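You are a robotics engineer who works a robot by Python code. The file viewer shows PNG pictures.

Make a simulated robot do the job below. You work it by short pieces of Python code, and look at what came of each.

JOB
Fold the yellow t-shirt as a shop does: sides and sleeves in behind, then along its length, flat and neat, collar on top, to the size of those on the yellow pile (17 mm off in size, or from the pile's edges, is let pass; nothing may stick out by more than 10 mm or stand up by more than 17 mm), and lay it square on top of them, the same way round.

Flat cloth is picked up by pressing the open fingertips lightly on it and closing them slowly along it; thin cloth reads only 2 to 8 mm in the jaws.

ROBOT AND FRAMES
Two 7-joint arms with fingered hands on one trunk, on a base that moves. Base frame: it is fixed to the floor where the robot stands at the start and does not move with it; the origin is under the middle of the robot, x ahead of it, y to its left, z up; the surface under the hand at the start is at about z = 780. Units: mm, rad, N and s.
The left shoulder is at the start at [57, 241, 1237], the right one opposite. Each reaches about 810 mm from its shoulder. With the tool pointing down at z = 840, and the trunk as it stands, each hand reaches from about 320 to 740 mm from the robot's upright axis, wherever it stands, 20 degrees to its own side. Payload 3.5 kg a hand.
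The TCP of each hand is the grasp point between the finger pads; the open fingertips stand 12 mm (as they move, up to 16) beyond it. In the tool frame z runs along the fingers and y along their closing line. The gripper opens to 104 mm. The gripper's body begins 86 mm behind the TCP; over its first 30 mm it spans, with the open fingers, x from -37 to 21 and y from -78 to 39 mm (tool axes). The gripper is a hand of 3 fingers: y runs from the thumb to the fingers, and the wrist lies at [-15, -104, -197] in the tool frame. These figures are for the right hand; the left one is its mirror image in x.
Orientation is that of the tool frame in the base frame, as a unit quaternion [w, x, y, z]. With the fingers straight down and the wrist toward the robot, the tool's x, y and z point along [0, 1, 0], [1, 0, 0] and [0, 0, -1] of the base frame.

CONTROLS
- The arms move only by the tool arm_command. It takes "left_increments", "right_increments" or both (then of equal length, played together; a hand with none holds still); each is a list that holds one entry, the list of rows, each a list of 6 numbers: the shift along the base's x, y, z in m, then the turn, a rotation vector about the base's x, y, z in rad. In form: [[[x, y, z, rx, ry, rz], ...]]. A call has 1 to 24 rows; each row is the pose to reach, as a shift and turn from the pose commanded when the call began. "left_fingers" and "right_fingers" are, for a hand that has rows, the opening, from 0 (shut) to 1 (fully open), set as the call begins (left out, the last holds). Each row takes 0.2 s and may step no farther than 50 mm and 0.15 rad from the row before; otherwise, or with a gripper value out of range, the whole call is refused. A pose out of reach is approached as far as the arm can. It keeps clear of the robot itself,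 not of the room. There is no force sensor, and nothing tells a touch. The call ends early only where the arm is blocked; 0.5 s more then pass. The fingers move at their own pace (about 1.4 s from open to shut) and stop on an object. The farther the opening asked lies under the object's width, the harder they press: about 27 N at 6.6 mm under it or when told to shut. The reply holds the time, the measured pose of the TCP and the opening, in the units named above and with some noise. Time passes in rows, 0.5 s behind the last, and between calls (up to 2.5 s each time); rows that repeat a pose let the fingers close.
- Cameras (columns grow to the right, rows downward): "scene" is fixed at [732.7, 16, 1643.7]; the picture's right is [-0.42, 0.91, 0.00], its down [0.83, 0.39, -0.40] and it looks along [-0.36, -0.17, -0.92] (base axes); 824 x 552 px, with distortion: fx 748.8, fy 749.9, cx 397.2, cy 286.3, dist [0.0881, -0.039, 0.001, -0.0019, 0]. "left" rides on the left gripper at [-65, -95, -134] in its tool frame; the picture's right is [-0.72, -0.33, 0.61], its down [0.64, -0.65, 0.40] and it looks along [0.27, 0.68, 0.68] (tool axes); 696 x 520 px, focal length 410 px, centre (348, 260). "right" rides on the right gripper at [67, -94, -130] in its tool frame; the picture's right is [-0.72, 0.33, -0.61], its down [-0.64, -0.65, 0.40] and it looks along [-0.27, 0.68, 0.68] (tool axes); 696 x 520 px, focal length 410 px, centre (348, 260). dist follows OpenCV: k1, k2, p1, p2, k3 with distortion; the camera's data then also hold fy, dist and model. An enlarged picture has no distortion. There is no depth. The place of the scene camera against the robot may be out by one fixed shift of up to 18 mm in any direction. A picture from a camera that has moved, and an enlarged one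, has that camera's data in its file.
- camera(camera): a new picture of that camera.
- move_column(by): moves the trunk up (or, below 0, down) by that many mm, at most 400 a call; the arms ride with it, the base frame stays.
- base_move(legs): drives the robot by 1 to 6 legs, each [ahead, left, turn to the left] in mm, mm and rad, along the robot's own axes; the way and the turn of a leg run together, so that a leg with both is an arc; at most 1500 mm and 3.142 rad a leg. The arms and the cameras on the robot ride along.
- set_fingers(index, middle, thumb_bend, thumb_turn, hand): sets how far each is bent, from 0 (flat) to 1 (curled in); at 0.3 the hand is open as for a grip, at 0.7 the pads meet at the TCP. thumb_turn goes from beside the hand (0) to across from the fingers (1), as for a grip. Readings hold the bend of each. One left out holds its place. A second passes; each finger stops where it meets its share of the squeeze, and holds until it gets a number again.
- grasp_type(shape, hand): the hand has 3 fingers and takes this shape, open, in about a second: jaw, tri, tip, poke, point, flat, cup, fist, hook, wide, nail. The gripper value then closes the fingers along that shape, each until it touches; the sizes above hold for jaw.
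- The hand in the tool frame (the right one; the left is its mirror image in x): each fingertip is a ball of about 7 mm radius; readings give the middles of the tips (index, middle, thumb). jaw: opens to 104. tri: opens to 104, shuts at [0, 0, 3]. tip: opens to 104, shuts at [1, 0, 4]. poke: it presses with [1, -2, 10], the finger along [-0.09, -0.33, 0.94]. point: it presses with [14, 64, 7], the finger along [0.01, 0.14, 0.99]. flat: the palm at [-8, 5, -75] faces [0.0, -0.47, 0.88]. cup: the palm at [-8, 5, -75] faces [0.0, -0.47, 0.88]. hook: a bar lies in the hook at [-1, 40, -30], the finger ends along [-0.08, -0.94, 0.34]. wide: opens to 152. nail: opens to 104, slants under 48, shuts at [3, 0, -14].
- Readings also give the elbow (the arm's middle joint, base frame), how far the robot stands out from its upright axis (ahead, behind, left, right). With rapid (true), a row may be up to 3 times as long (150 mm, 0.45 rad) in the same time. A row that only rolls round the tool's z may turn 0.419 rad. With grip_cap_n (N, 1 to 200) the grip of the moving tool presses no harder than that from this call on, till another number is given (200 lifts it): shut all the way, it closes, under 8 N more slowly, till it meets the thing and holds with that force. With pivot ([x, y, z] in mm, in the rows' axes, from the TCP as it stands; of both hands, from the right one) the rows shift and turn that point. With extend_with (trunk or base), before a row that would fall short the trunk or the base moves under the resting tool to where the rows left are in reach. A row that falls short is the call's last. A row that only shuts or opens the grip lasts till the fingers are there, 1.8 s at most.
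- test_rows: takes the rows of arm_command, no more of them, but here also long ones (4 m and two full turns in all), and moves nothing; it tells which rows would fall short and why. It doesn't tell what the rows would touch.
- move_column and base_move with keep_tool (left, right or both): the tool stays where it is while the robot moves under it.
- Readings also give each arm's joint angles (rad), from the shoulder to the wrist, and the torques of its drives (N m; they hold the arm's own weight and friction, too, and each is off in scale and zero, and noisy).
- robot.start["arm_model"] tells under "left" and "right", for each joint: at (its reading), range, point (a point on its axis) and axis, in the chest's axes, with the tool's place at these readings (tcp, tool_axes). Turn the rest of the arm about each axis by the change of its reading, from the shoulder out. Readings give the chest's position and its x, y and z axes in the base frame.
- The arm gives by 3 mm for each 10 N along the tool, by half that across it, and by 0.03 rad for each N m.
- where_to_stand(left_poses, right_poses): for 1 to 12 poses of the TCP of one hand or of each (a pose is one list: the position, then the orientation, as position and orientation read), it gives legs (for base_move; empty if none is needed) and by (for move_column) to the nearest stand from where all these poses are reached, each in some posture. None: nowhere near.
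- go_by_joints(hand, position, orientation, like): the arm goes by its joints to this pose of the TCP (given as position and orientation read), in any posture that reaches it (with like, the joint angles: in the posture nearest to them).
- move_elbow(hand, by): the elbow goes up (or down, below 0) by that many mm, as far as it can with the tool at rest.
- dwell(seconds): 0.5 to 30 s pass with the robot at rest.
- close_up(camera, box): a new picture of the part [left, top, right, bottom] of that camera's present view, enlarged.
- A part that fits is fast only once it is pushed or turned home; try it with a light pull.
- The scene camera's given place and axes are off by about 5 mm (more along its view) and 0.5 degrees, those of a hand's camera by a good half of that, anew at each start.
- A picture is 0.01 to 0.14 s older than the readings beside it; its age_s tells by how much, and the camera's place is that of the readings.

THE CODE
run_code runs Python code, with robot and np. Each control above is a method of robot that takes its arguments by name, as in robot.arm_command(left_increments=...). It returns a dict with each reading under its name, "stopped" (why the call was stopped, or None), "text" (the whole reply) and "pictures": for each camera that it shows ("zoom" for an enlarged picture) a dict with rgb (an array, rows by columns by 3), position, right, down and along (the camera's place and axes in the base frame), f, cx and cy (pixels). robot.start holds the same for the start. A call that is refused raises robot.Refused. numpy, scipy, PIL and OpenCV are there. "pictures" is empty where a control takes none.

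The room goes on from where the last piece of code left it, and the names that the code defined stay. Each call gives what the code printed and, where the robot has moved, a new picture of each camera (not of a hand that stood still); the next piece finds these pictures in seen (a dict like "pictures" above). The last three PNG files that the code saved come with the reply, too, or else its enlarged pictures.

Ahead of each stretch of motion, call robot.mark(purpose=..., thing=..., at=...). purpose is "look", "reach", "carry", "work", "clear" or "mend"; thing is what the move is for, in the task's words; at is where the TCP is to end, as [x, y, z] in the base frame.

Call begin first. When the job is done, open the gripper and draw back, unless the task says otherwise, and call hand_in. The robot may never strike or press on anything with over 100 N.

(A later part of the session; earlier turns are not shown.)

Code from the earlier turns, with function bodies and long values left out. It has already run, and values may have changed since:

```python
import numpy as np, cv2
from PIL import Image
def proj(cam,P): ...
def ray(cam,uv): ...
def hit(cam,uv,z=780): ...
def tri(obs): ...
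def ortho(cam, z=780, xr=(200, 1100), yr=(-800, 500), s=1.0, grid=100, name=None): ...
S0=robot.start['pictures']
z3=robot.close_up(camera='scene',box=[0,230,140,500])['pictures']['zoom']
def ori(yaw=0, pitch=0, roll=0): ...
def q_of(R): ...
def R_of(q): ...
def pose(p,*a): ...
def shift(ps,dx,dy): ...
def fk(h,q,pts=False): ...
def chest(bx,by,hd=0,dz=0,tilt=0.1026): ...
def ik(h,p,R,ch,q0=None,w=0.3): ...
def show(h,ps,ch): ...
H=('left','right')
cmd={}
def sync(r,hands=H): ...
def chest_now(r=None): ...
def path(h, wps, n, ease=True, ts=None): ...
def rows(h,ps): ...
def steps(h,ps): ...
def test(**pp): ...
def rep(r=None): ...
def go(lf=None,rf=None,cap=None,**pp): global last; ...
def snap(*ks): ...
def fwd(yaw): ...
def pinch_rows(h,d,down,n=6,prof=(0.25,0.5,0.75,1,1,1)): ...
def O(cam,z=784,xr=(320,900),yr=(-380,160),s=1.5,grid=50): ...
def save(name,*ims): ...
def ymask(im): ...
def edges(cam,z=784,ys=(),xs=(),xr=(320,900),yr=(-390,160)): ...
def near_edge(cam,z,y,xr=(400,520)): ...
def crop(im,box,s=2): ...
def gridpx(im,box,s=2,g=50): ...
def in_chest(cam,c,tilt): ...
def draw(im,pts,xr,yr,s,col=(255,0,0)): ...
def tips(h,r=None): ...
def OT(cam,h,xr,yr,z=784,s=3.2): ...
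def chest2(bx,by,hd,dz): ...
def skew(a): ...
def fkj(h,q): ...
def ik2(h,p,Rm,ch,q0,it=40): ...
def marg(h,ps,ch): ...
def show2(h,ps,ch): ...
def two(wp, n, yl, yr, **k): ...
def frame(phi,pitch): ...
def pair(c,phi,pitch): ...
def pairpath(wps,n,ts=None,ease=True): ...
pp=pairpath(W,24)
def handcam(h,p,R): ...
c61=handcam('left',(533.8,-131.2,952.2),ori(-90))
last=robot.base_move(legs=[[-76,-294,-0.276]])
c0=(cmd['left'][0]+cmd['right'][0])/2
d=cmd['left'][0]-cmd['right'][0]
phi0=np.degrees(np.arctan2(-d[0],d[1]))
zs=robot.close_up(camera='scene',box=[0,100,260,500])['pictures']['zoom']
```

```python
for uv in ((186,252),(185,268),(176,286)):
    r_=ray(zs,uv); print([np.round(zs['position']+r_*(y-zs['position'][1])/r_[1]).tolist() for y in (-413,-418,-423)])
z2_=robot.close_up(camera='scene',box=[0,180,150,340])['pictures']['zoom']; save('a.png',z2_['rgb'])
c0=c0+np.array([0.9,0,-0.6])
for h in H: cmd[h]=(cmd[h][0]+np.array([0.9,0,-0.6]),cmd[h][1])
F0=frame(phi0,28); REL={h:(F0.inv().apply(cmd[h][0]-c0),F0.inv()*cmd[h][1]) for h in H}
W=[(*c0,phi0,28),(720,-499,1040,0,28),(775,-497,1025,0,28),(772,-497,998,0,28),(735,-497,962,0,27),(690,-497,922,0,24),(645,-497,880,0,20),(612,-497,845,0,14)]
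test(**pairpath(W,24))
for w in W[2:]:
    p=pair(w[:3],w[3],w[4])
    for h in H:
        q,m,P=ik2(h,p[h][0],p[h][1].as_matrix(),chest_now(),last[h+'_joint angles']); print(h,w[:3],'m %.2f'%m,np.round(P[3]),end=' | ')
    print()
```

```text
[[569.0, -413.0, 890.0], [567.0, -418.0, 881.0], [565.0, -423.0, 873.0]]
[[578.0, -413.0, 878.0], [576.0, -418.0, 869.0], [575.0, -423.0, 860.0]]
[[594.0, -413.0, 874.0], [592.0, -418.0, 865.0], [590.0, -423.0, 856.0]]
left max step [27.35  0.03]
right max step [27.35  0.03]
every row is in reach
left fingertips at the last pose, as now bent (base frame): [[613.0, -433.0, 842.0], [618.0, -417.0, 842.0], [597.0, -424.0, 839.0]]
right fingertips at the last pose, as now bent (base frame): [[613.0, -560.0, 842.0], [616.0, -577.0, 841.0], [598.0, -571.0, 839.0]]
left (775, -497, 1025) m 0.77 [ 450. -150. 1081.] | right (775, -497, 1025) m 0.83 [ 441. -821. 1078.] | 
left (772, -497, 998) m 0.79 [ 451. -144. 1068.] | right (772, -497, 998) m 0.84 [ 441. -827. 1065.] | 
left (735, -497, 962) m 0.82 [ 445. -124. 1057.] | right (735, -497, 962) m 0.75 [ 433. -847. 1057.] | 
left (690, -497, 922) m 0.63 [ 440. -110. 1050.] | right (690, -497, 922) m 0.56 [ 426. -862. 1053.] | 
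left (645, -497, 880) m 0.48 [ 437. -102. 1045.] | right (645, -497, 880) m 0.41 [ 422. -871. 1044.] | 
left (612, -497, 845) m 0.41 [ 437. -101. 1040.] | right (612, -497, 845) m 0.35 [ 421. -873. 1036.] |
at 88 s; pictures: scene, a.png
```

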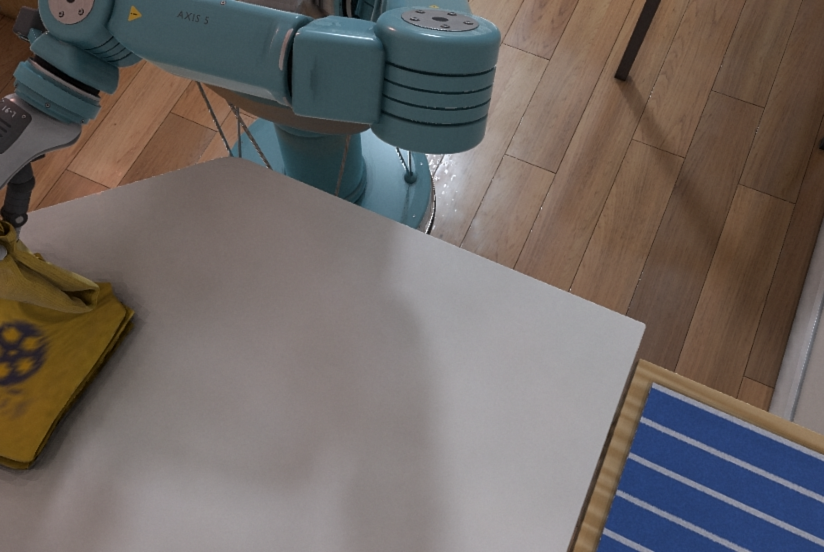

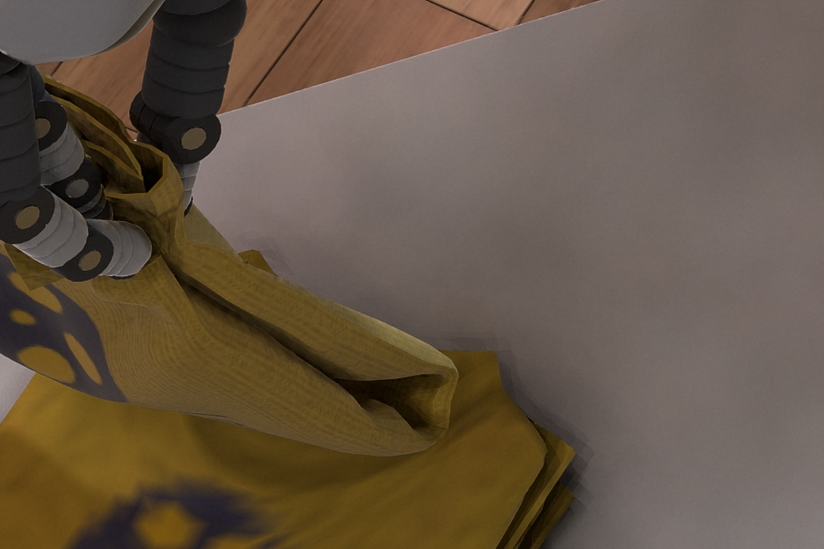

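```python
W=[(*c0,phi0,28),(720,-501,1036,0,28),(786,-499,1018,0,28),(793,-499,992,0,28),(765,-499,968,0,27),(722,-499,940,0,25),(688,-499,914,0,23)]
pp=pairpath(W,24,ts=[0,0.24,0.47,0.62,0.75,0.88,1]); test(**pp); go(**pp)
P24=snap()
zs=robot.close_up(camera='scene',box=[0,230,200,520])['pictures']['zoom']; save('a.png',zs['rgb'])
save('b.png',ortho(zs,z=822,xr=(520,840),yr=(-620,-360),s=2.6,grid=20),ortho(z3,z=815,xr=(520,840),yr=(-620,-360),s=2.6,grid=20))
```

```text
left max step [18.93  0.01]
right max step [18.93  0.01]
every row is in reach
left fingertips at the last pose, as now bent (base frame): [[689.0, -435.0, 912.0], [694.0, -419.0, 912.0], [675.0, -426.0, 906.0]]
right fingertips at the last pose, as now bent (base frame): [[690.0, -562.0, 911.0], [692.0, -579.0, 911.0], [675.0, -573.0, 906.0]]
t 93.6 stopped None chest [145.4, -472.5, 1025.2]
left [ 687.1 -428.9  914.8] dev [-0.9  0.1  0.8] [-0. -0.  0.] w 0.0 bend [0.7, 0.71, 0.66, 1.0]
   tips [[689.0, -435.6, 911.9], [694.4, -418.5, 913.2], [674.6, -427.1, 907.6]] q [2.251, 0.471, -1.874, 1.887, 0.754, -1.087, 1.562] tau [14.4, -0.4, 5.71, -2.57, -0.61, -0.19, 0.15] elbow [431.0, -120.0, 1110.0]
right [ 687.  -569.7  914.5] dev [-1.  -0.7  0.5] [-0. -0. -0.] w 0.0 bend [0.71, 0.71, 0.65, 1.0]
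   tips [[689.3, -563.0, 911.4], [691.8, -580.6, 911.6], [673.8, -573.7, 905.6]] q [1.998, 0.616, -1.573, 1.957, 0.658, -1.299, 1.33] tau [13.93, -0.15, 6.78, -0.55, -0.7, 0.08, 0.08] elbow [425.0, -864.0, 1047.0]
["left joints allow a turn about the tool's z of: [0.698, -2.618]", "right joints allow a turn about the tool's z of: [2.094, -3.491]"]
at 94 s; pictures: scene, right, left, a.png, b.png
```

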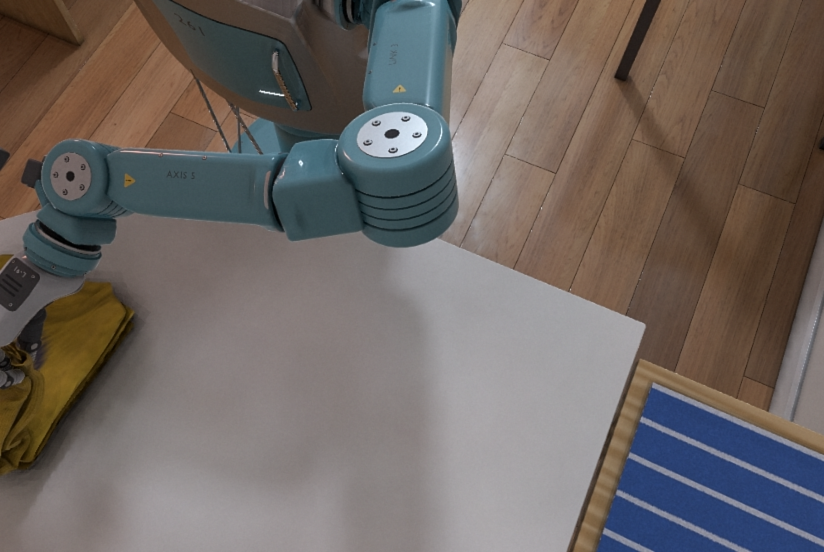

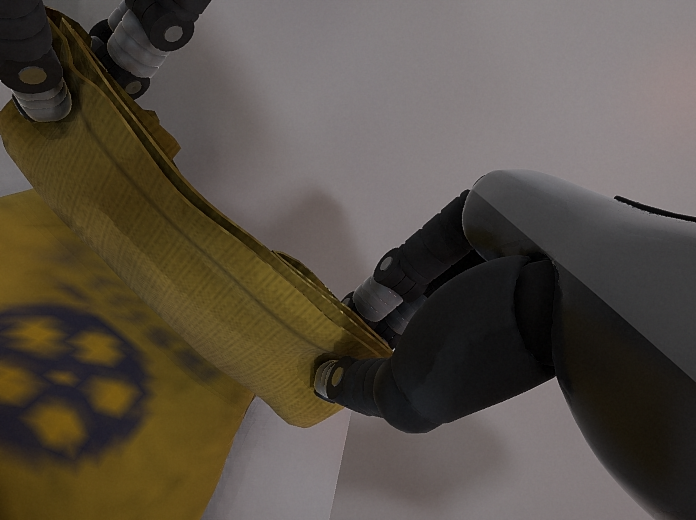

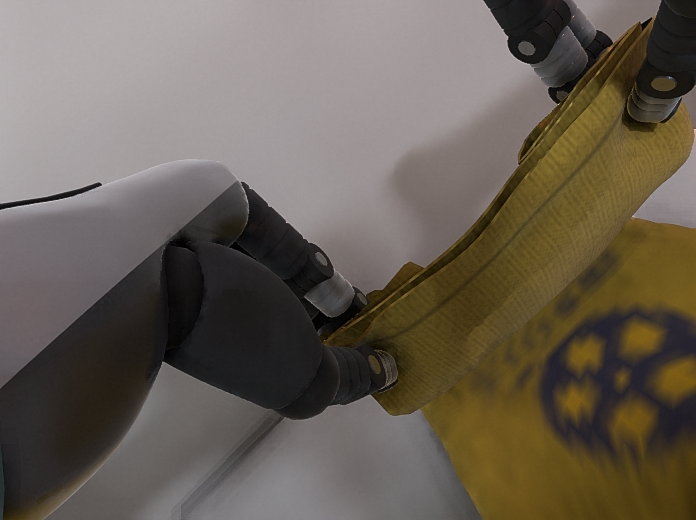

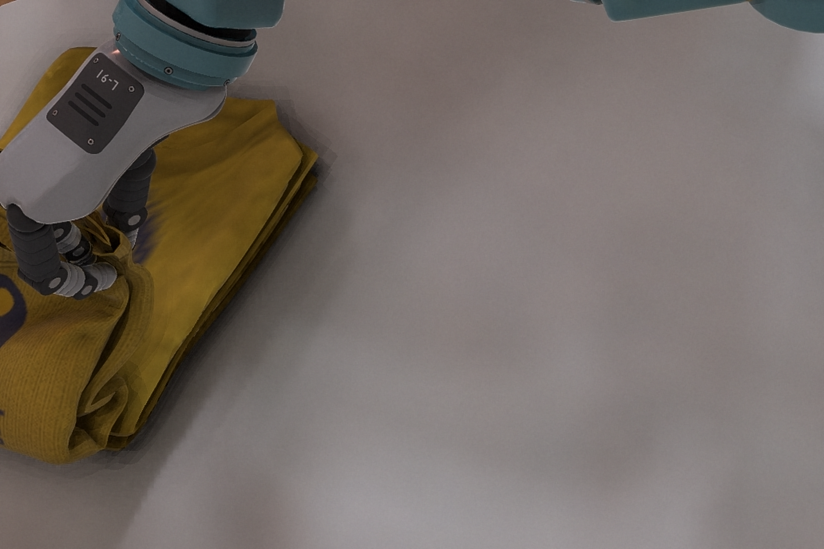

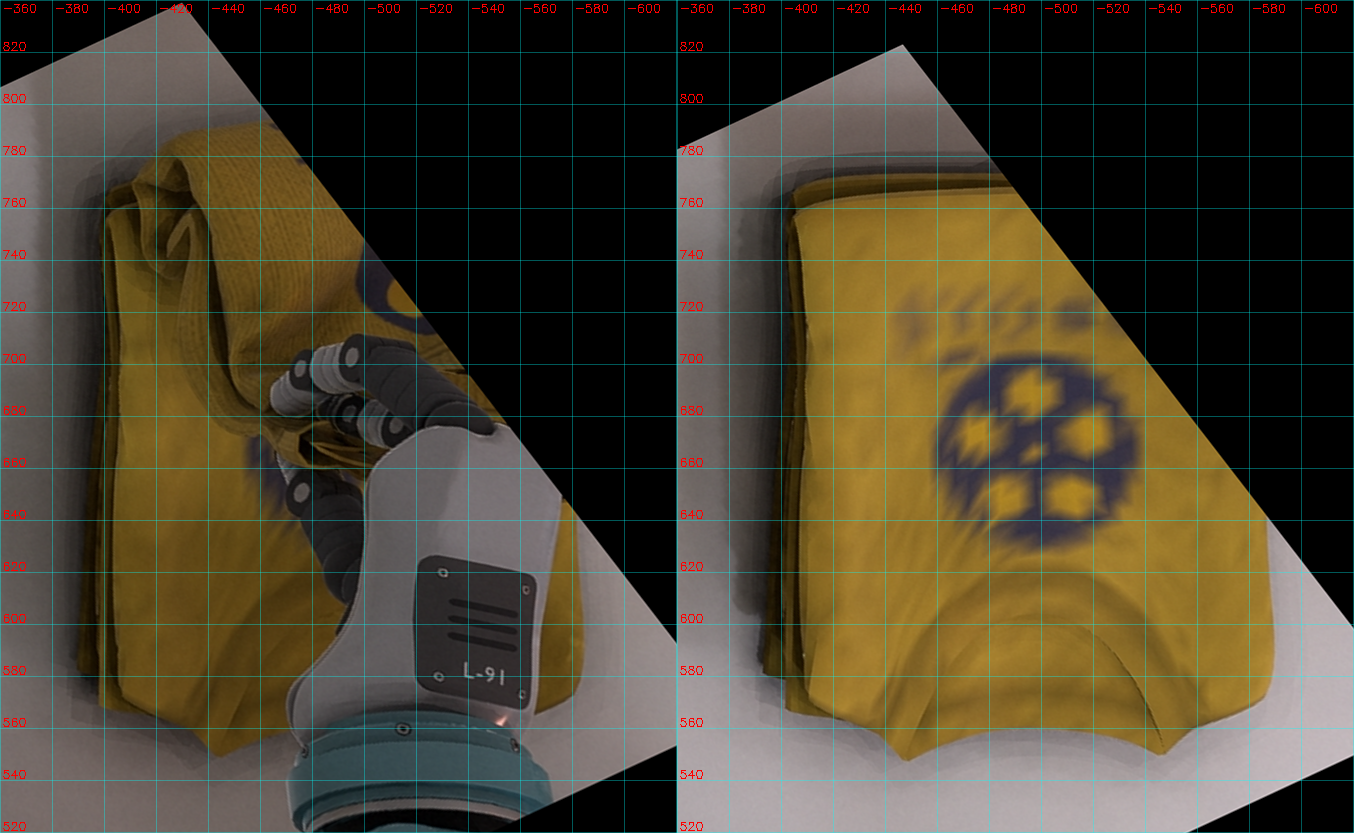

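```python
z2_=robot.close_up(camera='scene',box=[0,350,110,490])['pictures']['zoom']; save('a.png',z2_['rgb'])
save('b.png',ortho(P24['left'],z=815,xr=(600,840),yr=(-620,-360),s=2.6,grid=20),ortho(P24['right'],z=815,xr=(600,840),yr=(-620,-360),s=2.6,grid=20))
```

```text
at 94 s; pictures: a.png, b.png
```

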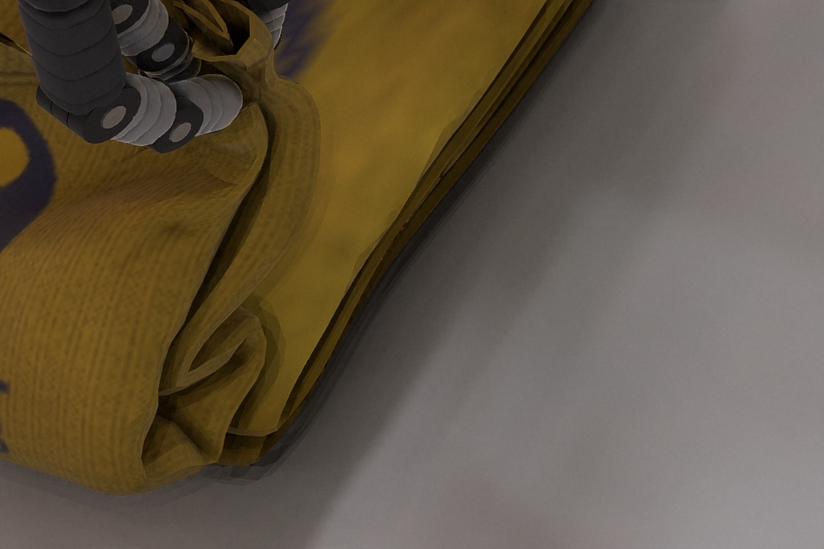

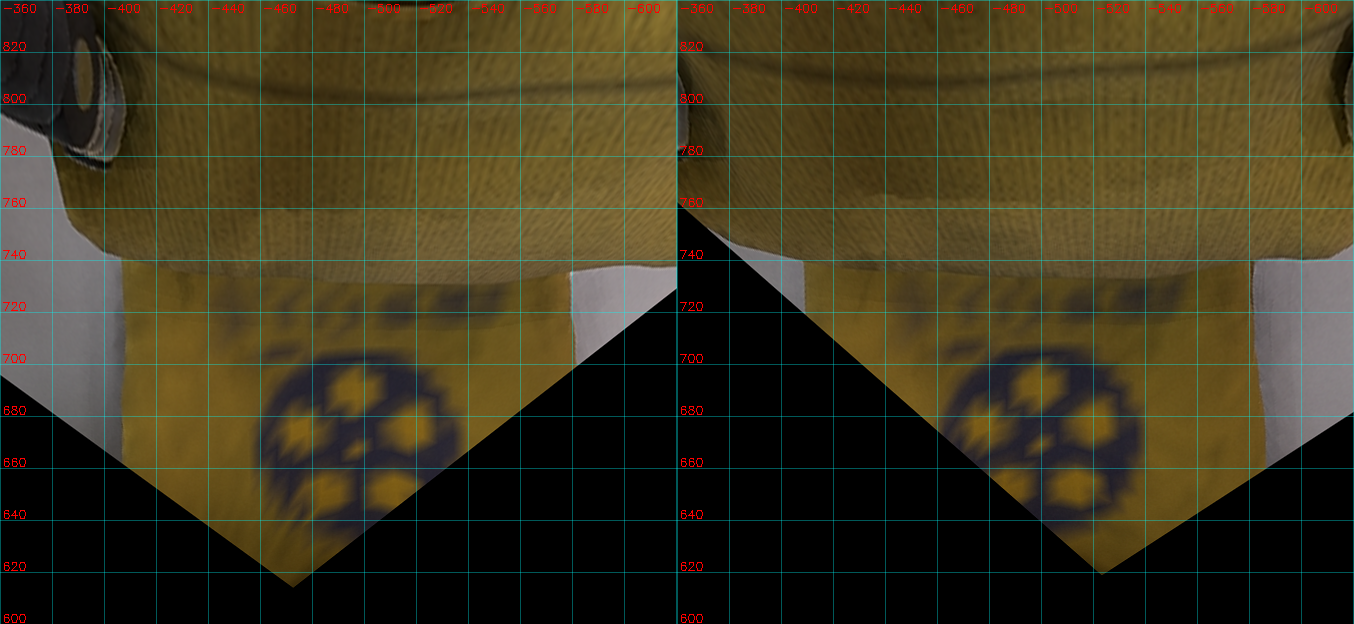

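```python
robot.mark(purpose='mend',thing='folded yellow t-shirt, its curled-under end laid out on the pile',at=[685,-569,912])
W=[(688,-499,914,0,23),(722,-498.5,962,0,22),(770,-498,996,0,20),(818,-498,992,0,18),(822,-498,972,0,18)]
pp=pairpath(W,15); test(**pp); go(**pp)
zs=robot.close_up(camera='scene',box=[0,380,130,552])['pictures']['zoom']; save('a.png',zs['rgb'])
```

```text
left max step [17.89  0.01]
right max step [17.9   0.01]
every row is in reach
left fingertips at the last pose, as now bent (base frame): [[823.0, -434.0, 970.0], [828.0, -418.0, 970.0], [808.0, -425.0, 965.0]]
right fingertips at the last pose, as now bent (base frame): [[823.0, -561.0, 969.0], [826.0, -578.0, 969.0], [808.0, -572.0, 965.0]]
t 97.3 stopped None chest [145.9, -472.5, 1024.3]
left [ 821.2 -428.4  972.3] dev [-0.8 -0.4  0.3] [-0. -0. -0.] w 0.0 bend [0.7, 0.71, 0.66, 1.0]
   tips [[822.8, -435.1, 969.2], [828.4, -418.1, 970.0], [808.2, -426.5, 966.2]] q [2.215, 0.199, -1.794, 1.014, 1.286, -0.84, 0.841] tau [16.55, 0.53, 4.72, -2.84, -0.46, 0.32, 0.14] elbow [453.0, -200.0, 1107.0]
right [ 820.9 -568.5  972.5] dev [-1.1 -0.5  0.5] [-0. -0. -0.] w 0.0 bend [0.71, 0.71, 0.65, 1.0]
   tips [[822.9, -561.8, 969.2], [825.4, -579.4, 969.2], [807.0, -572.5, 964.8]] q [2.075, 0.311, -1.503, 1.11, 1.009, -1.042, 0.794] tau [16.55, 0.15, 5.82, -0.38, -0.52, 0.45, 0.1] elbow [455.0, -778.0, 1074.0]
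["left joints allow a turn about the tool's z of: [0.698, -0.873]", "right joints allow a turn about the tool's z of: [1.047, -0.873]"]
at 97 s; pictures: scene, right, left, a.png
```

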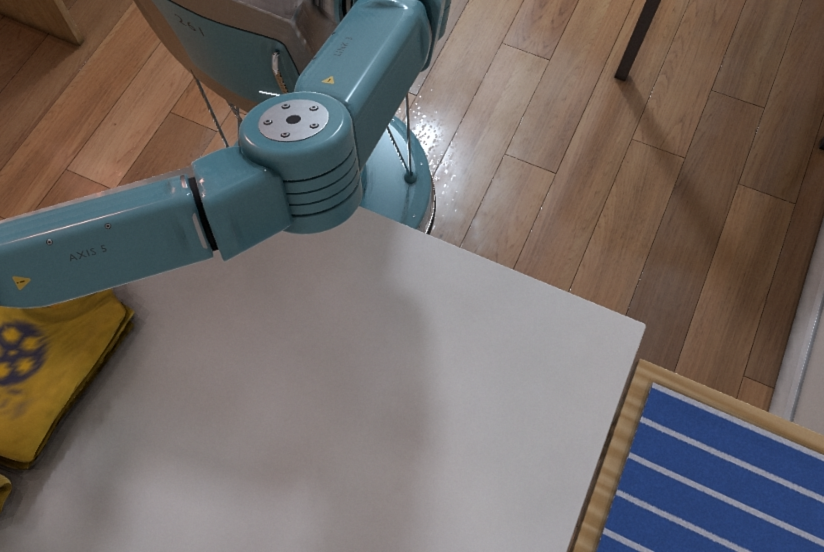

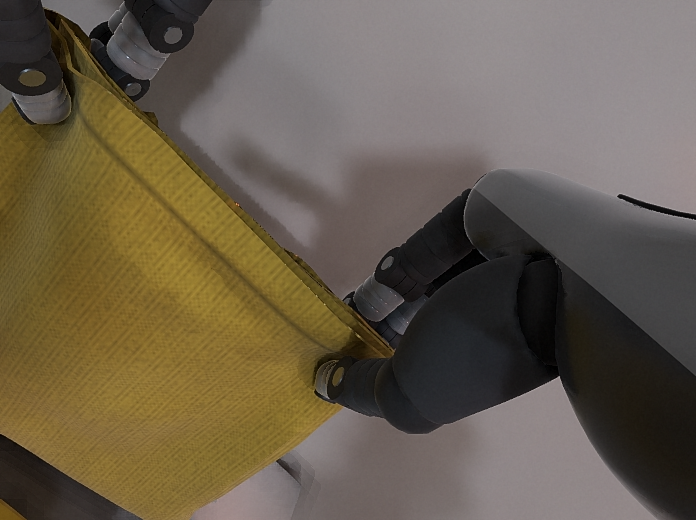

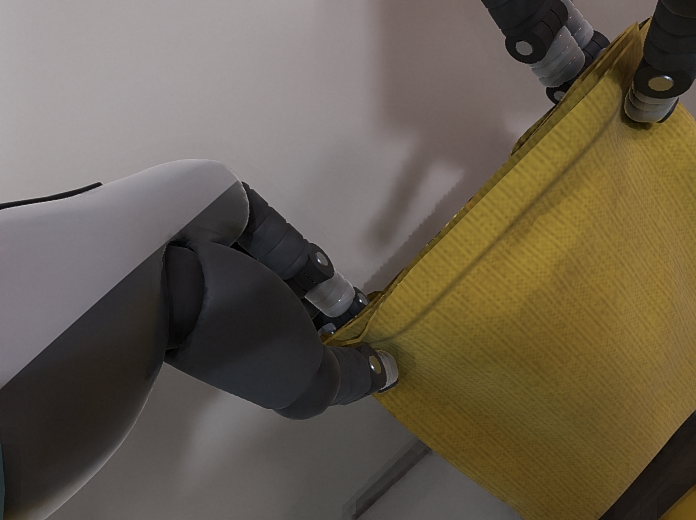

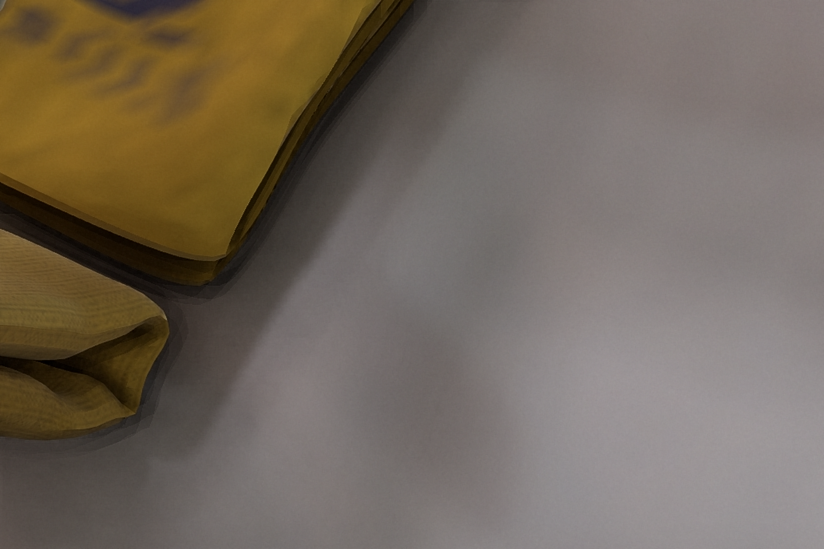

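```python
for uv in ((165,318),(135,412)):
    r_=ray(zs,uv); print([np.round(zs['position']+r_*(y-zs['position'][1])/r_[1]).tolist() for y in (-403,-408,-413)])
robot.mark(purpose='carry',thing='folded yellow t-shirt, laid on the yellow pile',at=[609,-568,842])
W=[(822,-498,972,0,18),(778,-498,971,0,19),(746,-498,959,0,21),(715,-498,939,0,23),(685,-498,913,0,24),(662,-498,891,0,24)]
pp=pairpath(W,16); test(**pp); go(**pp)
P25=snap()
zs=robot.close_up(camera='scene',box=[0,260,170,510])['pictures']['zoom']; save('a.png',zs['rgb'])
save('b.png',ortho(zs,z=825,xr=(520,840),yr=(-620,-360),s=2.6,grid=20))
```

```text
[[781.0, -403.0, 829.0], [782.0, -408.0, 819.0], [783.0, -413.0, 809.0]]
[[812.0, -403.0, 811.0], [813.0, -408.0, 801.0], [814.0, -413.0, 791.0]]
left max step [15.71  0.02]
right max step [15.71  0.02]
every row is in reach
left fingertips at the last pose, as now bent (base frame): [[663.0, -434.0, 889.0], [668.0, -418.0, 889.0], [649.0, -425.0, 883.0]]
right fingertips at the last pose, as now bent (base frame): [[664.0, -561.0, 889.0], [666.0, -578.0, 888.0], [649.0, -572.0, 883.0]]
t 101.3 stopped None chest [145.8, -472.5, 1024.4]
left [ 660.6 -428.   891.7] dev [-1.4  0.   0.7] [-0. -0.  0.] w 0.0 bend [0.7, 0.71, 0.66, 1.0]
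   tips [[662.6, -434.7, 888.8], [668.0, -417.7, 890.2], [648.3, -426.2, 884.3]] q [2.224, 0.492, -1.901, 2.018, 0.642, -1.164, 1.674] tau [13.61, 0.04, 5.79, -2.13, -0.63, -0.18, 0.1] elbow [432.0, -114.0, 1100.0]
right [ 661.  -568.4  891.9] dev [-1.  -0.4  0.9] [-0.  0. -0.] w 0.0 bend [0.71, 0.71, 0.65, 1.0]
   tips [[663.4, -561.7, 888.9], [665.8, -579.3, 889.1], [647.9, -572.4, 882.8]] q [1.965, 0.642, -1.607, 2.08, 0.574, -1.354, 1.421] tau [13.35, 0.37, 6.72, -0.3, -0.68, 0.05, 0.07] elbow [422.0, -871.0, 1036.0]
["left joints allow a turn about the tool's z of: [0.873, -1.92]", "right joints allow a turn about the tool's z of: [1.745, -3.84]"]
at 101 s; pictures: scene, right, left, a.png, b.png
```

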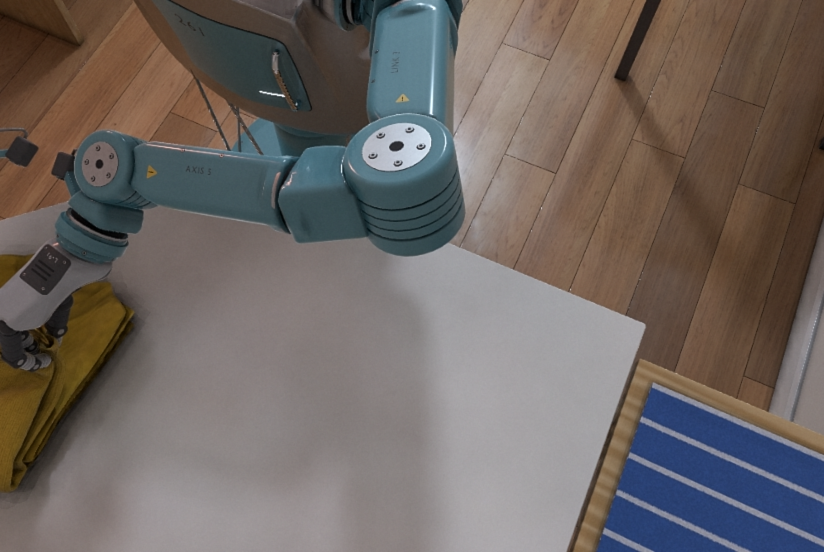

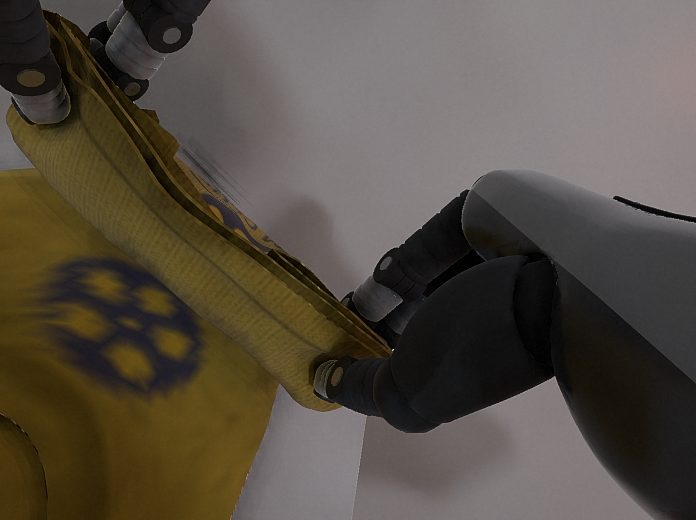

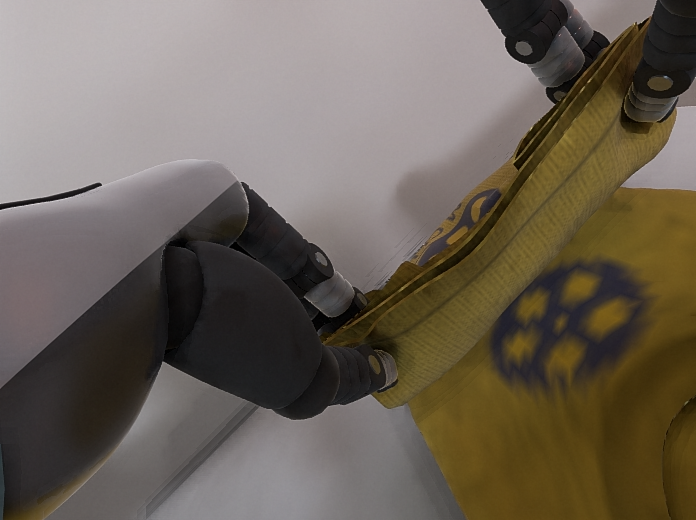

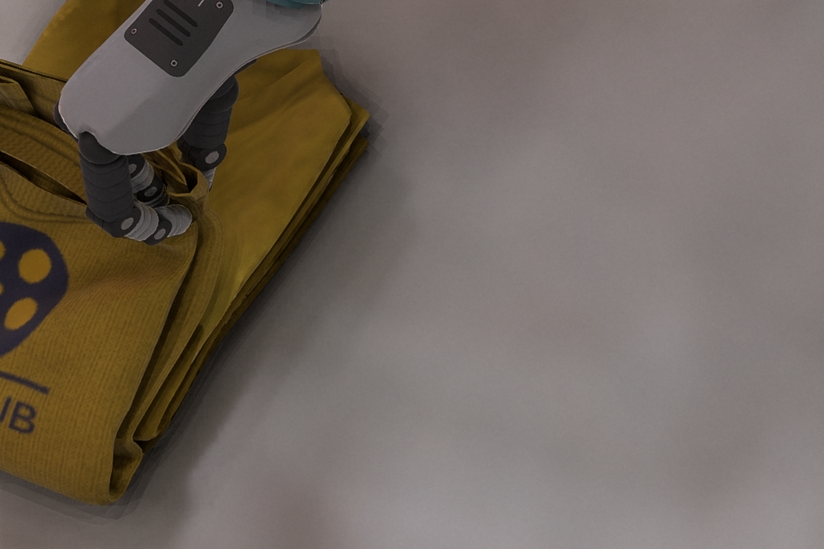

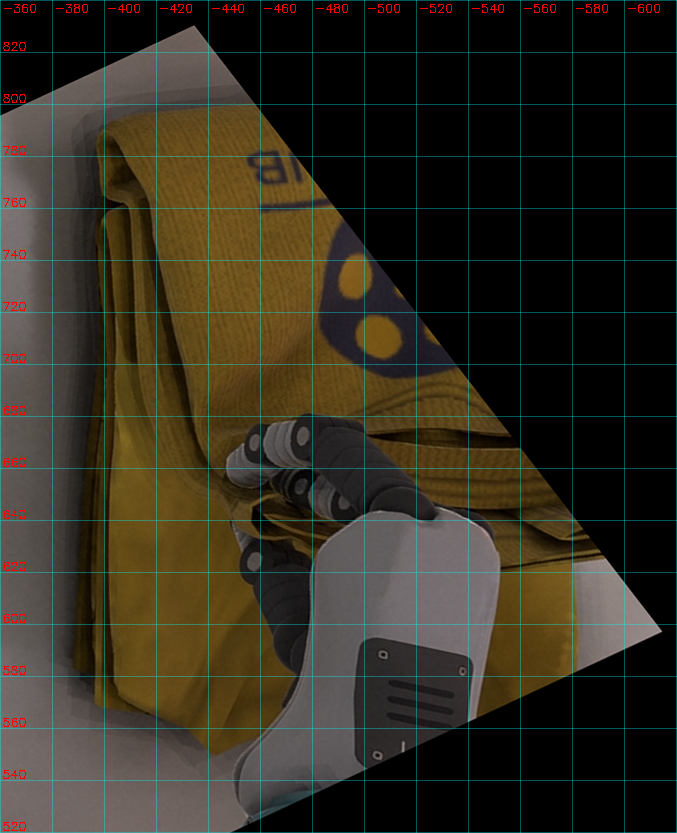

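```python
W=[(662,-498,891,0,24),(638,-497.5,868,0,21),(620,-497.5,853,0,17),(611,-497.5,847,0,15)]
pp=pairpath(W,8); test(**pp); go(**pp)
P26=snap()
zs=robot.close_up(camera='scene',box=[0,235,170,500])['pictures']['zoom']; save('a.png',zs['rgb'])
save('b.png',ortho(zs,z=830,xr=(520,820),yr=(-620,-360),s=2.6,grid=20),ortho(P26['left'],z=830,xr=(520,820),yr=(-620,-360),s=2.6,grid=20),ortho(P26['right'],z=830,xr=(520,820),yr=(-620,-360),s=2.6,grid=20))
```

```text
left max step [11.14  0.03]
right max step [11.14  0.03]
every row is in reach
left fingertips at the last pose, as now bent (base frame): [[612.0, -434.0, 844.0], [617.0, -417.0, 844.0], [597.0, -425.0, 841.0]]
right fingertips at the last pose, as now bent (base frame): [[612.0, -561.0, 844.0], [615.0, -578.0, 844.0], [597.0, -571.0, 841.0]]
t 103.4 stopped None chest [145.4, -472.5, 1024.8]
left [ 609.5 -427.8  847.9] dev [-1.5 -0.3  0.9] [0. 0. 0.] w 0.0 bend [0.7, 0.71, 0.65, 1.0]
   tips [[611.0, -434.5, 844.7], [616.5, -417.4, 845.3], [594.9, -425.1, 839.0]] q [2.185, 0.499, -1.911, 2.121, 0.738, -1.208, 1.716] tau [12.68, 0.33, 5.18, -1.37, -0.28, -0.19, 0.14] elbow [433.0, -111.0, 1090.0]
right [ 609.8 -567.6  848.1] dev [-1.2 -0.1  1.1] [ 0. -0.  0.] w 0.0 bend [0.71, 0.71, 0.65, 1.0]
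   tips [[611.7, -560.9, 844.7], [614.2, -578.5, 844.6], [595.5, -571.6, 841.1]] q [1.901, 0.66, -1.606, 2.189, 0.654, -1.429, 1.466] tau [11.49, -0.05, 5.78, 0.38, -0.42, -0.04, 0.09] elbow [420.0, -876.0, 1020.0]
["left joints allow a turn about the tool's z of: [0.873, -1.745]", "right joints allow a turn about the tool's z of: [1.745, -4.014]"]
at 104 s; pictures: scene, right, left, a.png
```

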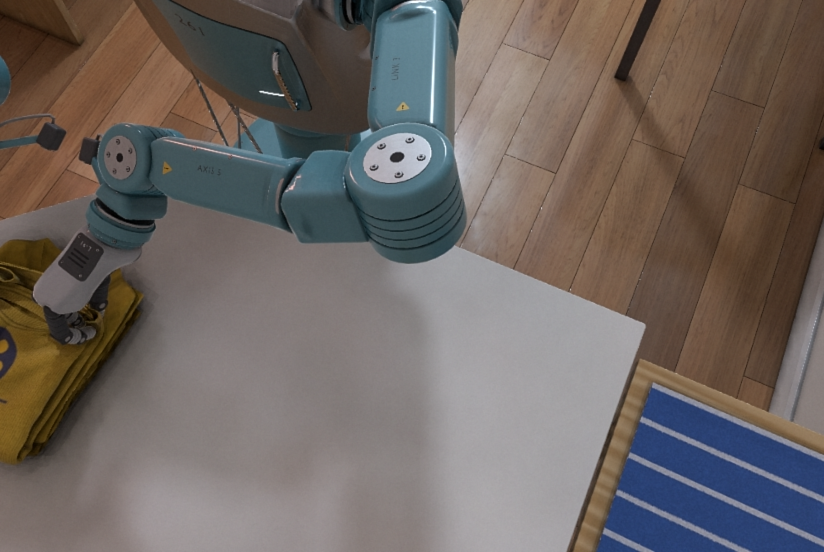

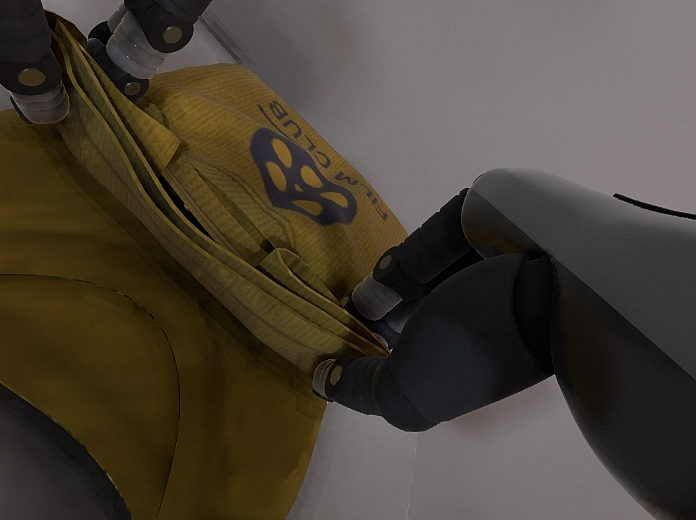

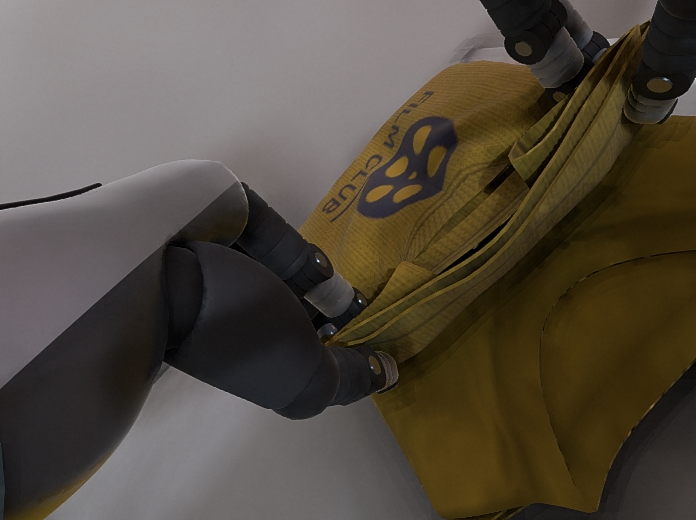

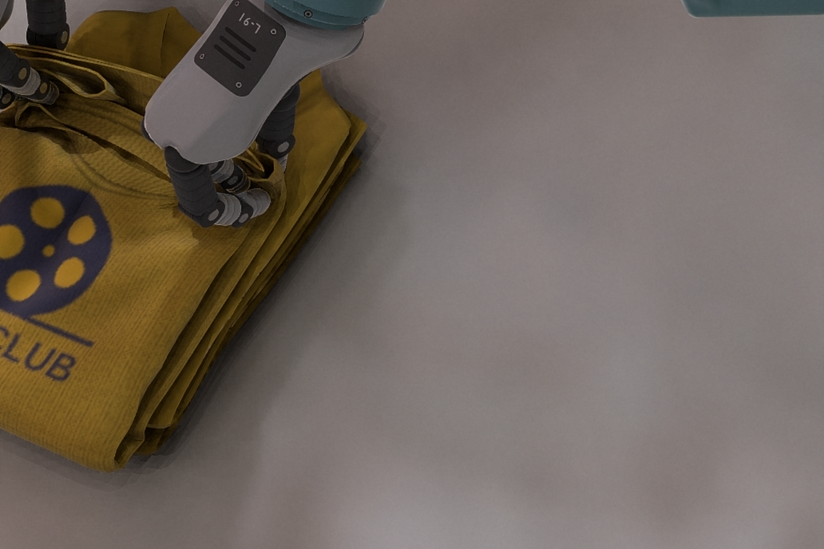

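```python
A=lambda c,z: ortho(c,z=z,xr=(500,820),yr=(-620,-360),s=2.5,grid=20)
save('c.png',A(zs,815),A(z3,815),A(zs,830))
save('d.png',A(P26['left'],815),A(P26['right'],815))
z2_=robot.close_up(camera='scene',box=[0,380,100,490])['pictures']['zoom']; save('e.png',z2_['rgb'])
```

```text
at 106 s; pictures: c.png, d.png, e.png
```

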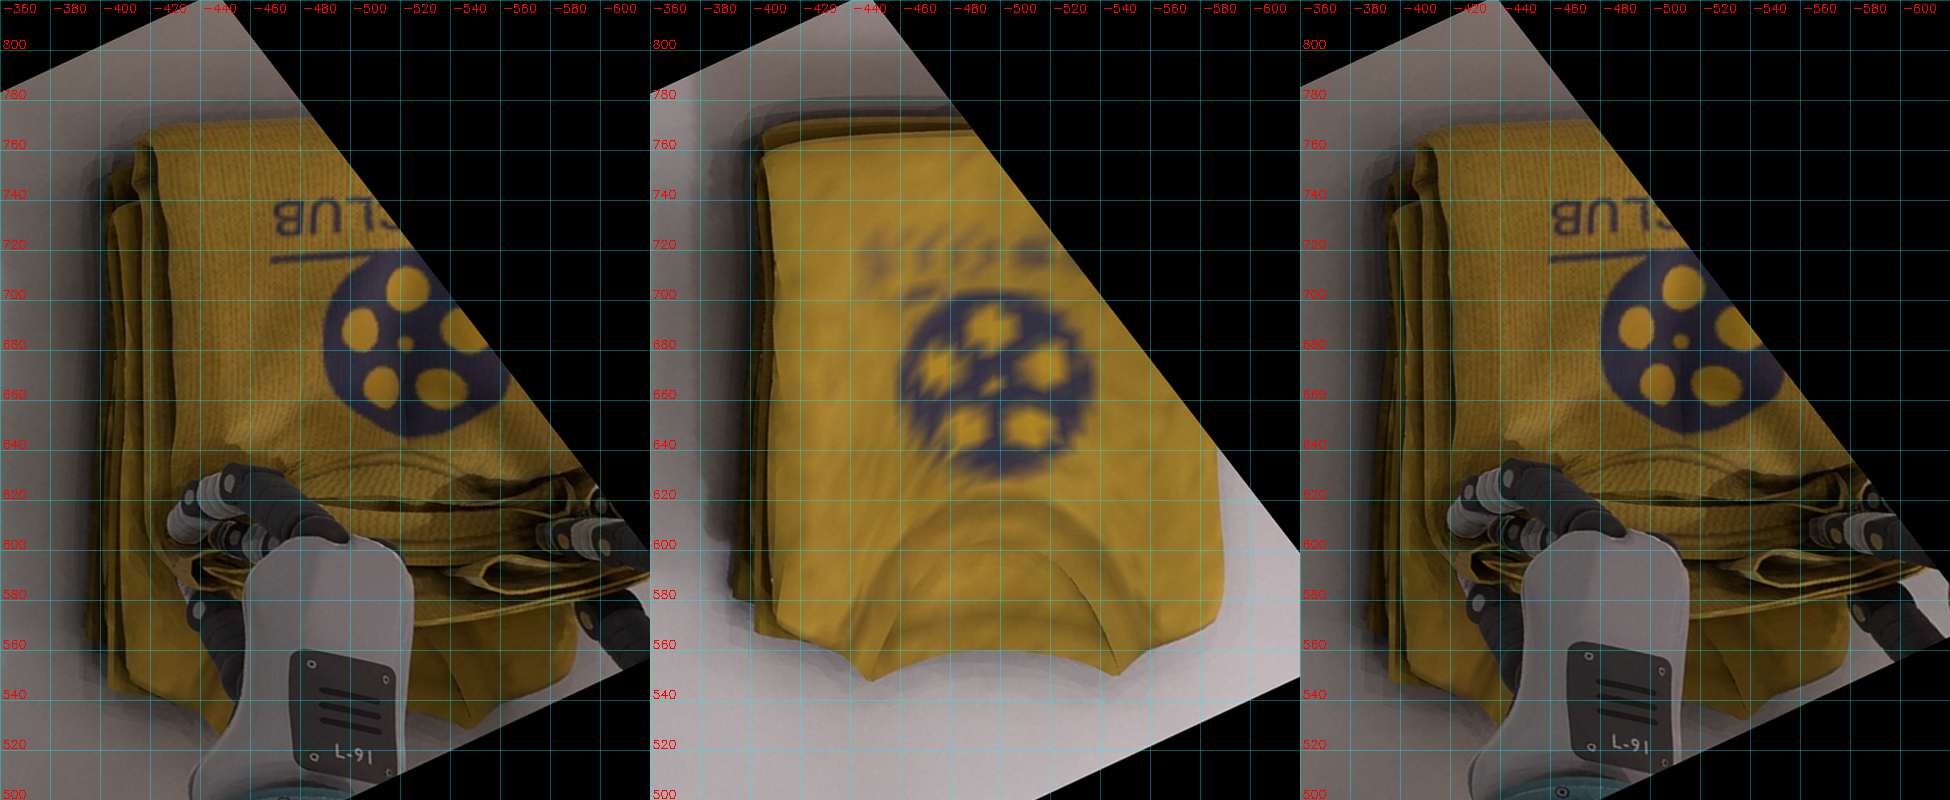

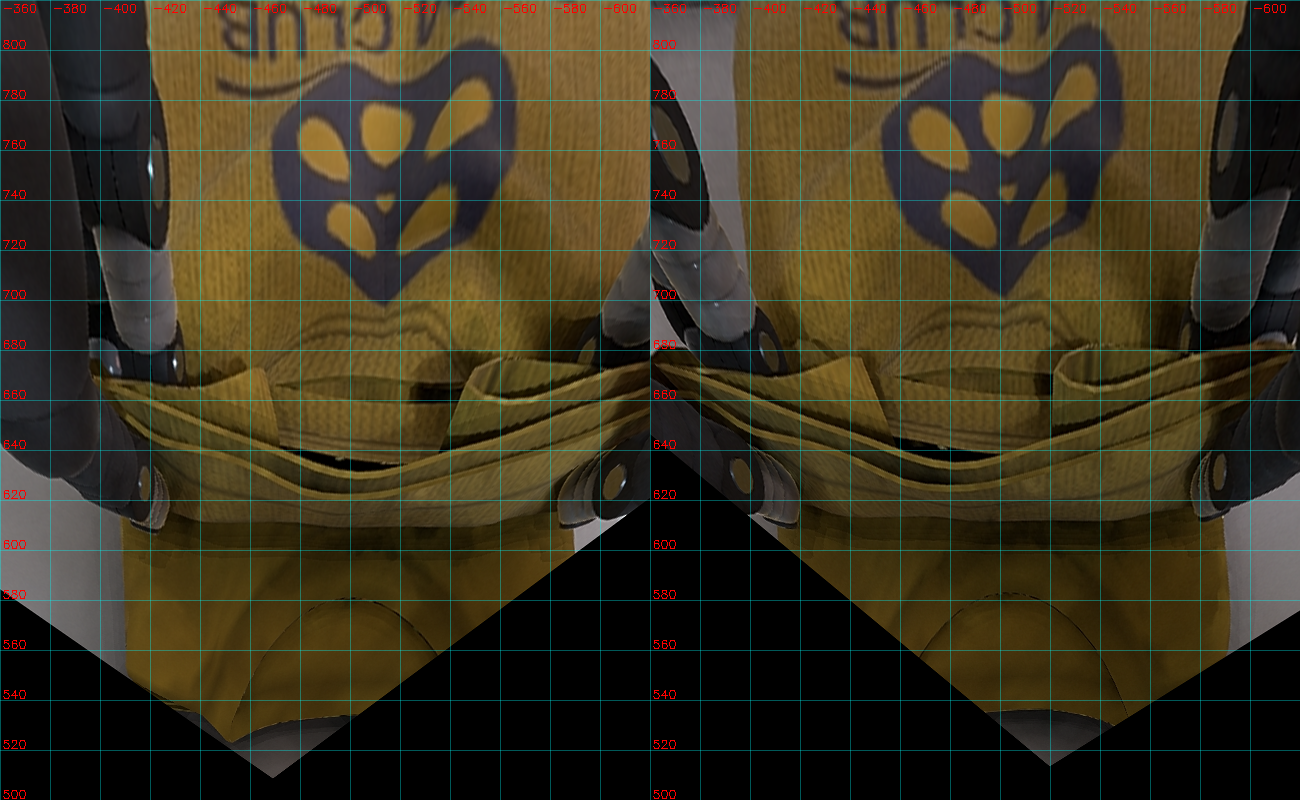

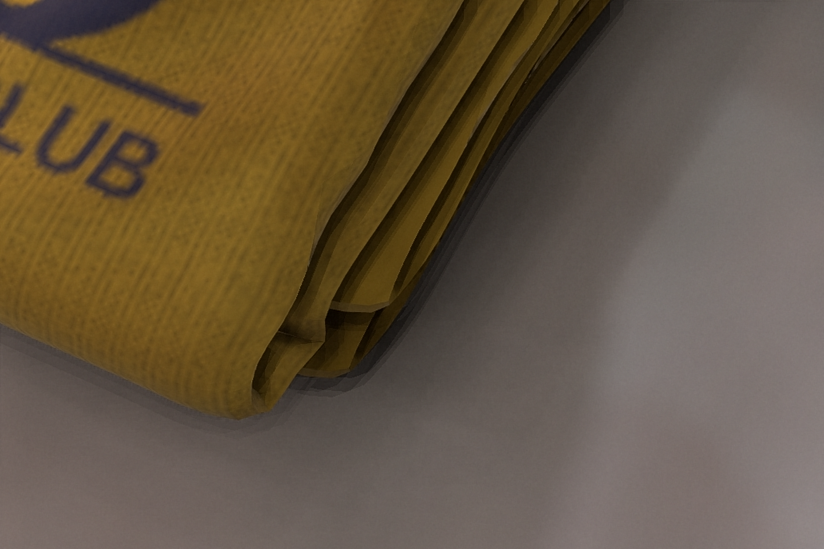

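```python
Q=snap()
ims=[]
for z in (830,838):
    ims.append(np.hstack([ortho(Q[k],z=z,xr=(560,800),yr=(-640,-370),s=2.2,grid=20) for k in ('left','right','scene')]))
Image.fromarray(np.vstack(ims)).save('f.png')
print(Q['left']['position'],Q['right']['position'])
```

```text
[ 473.3 -463.4  955.7] [ 477.6 -515.   950.1]
at 106 s; pictures: f.png
```

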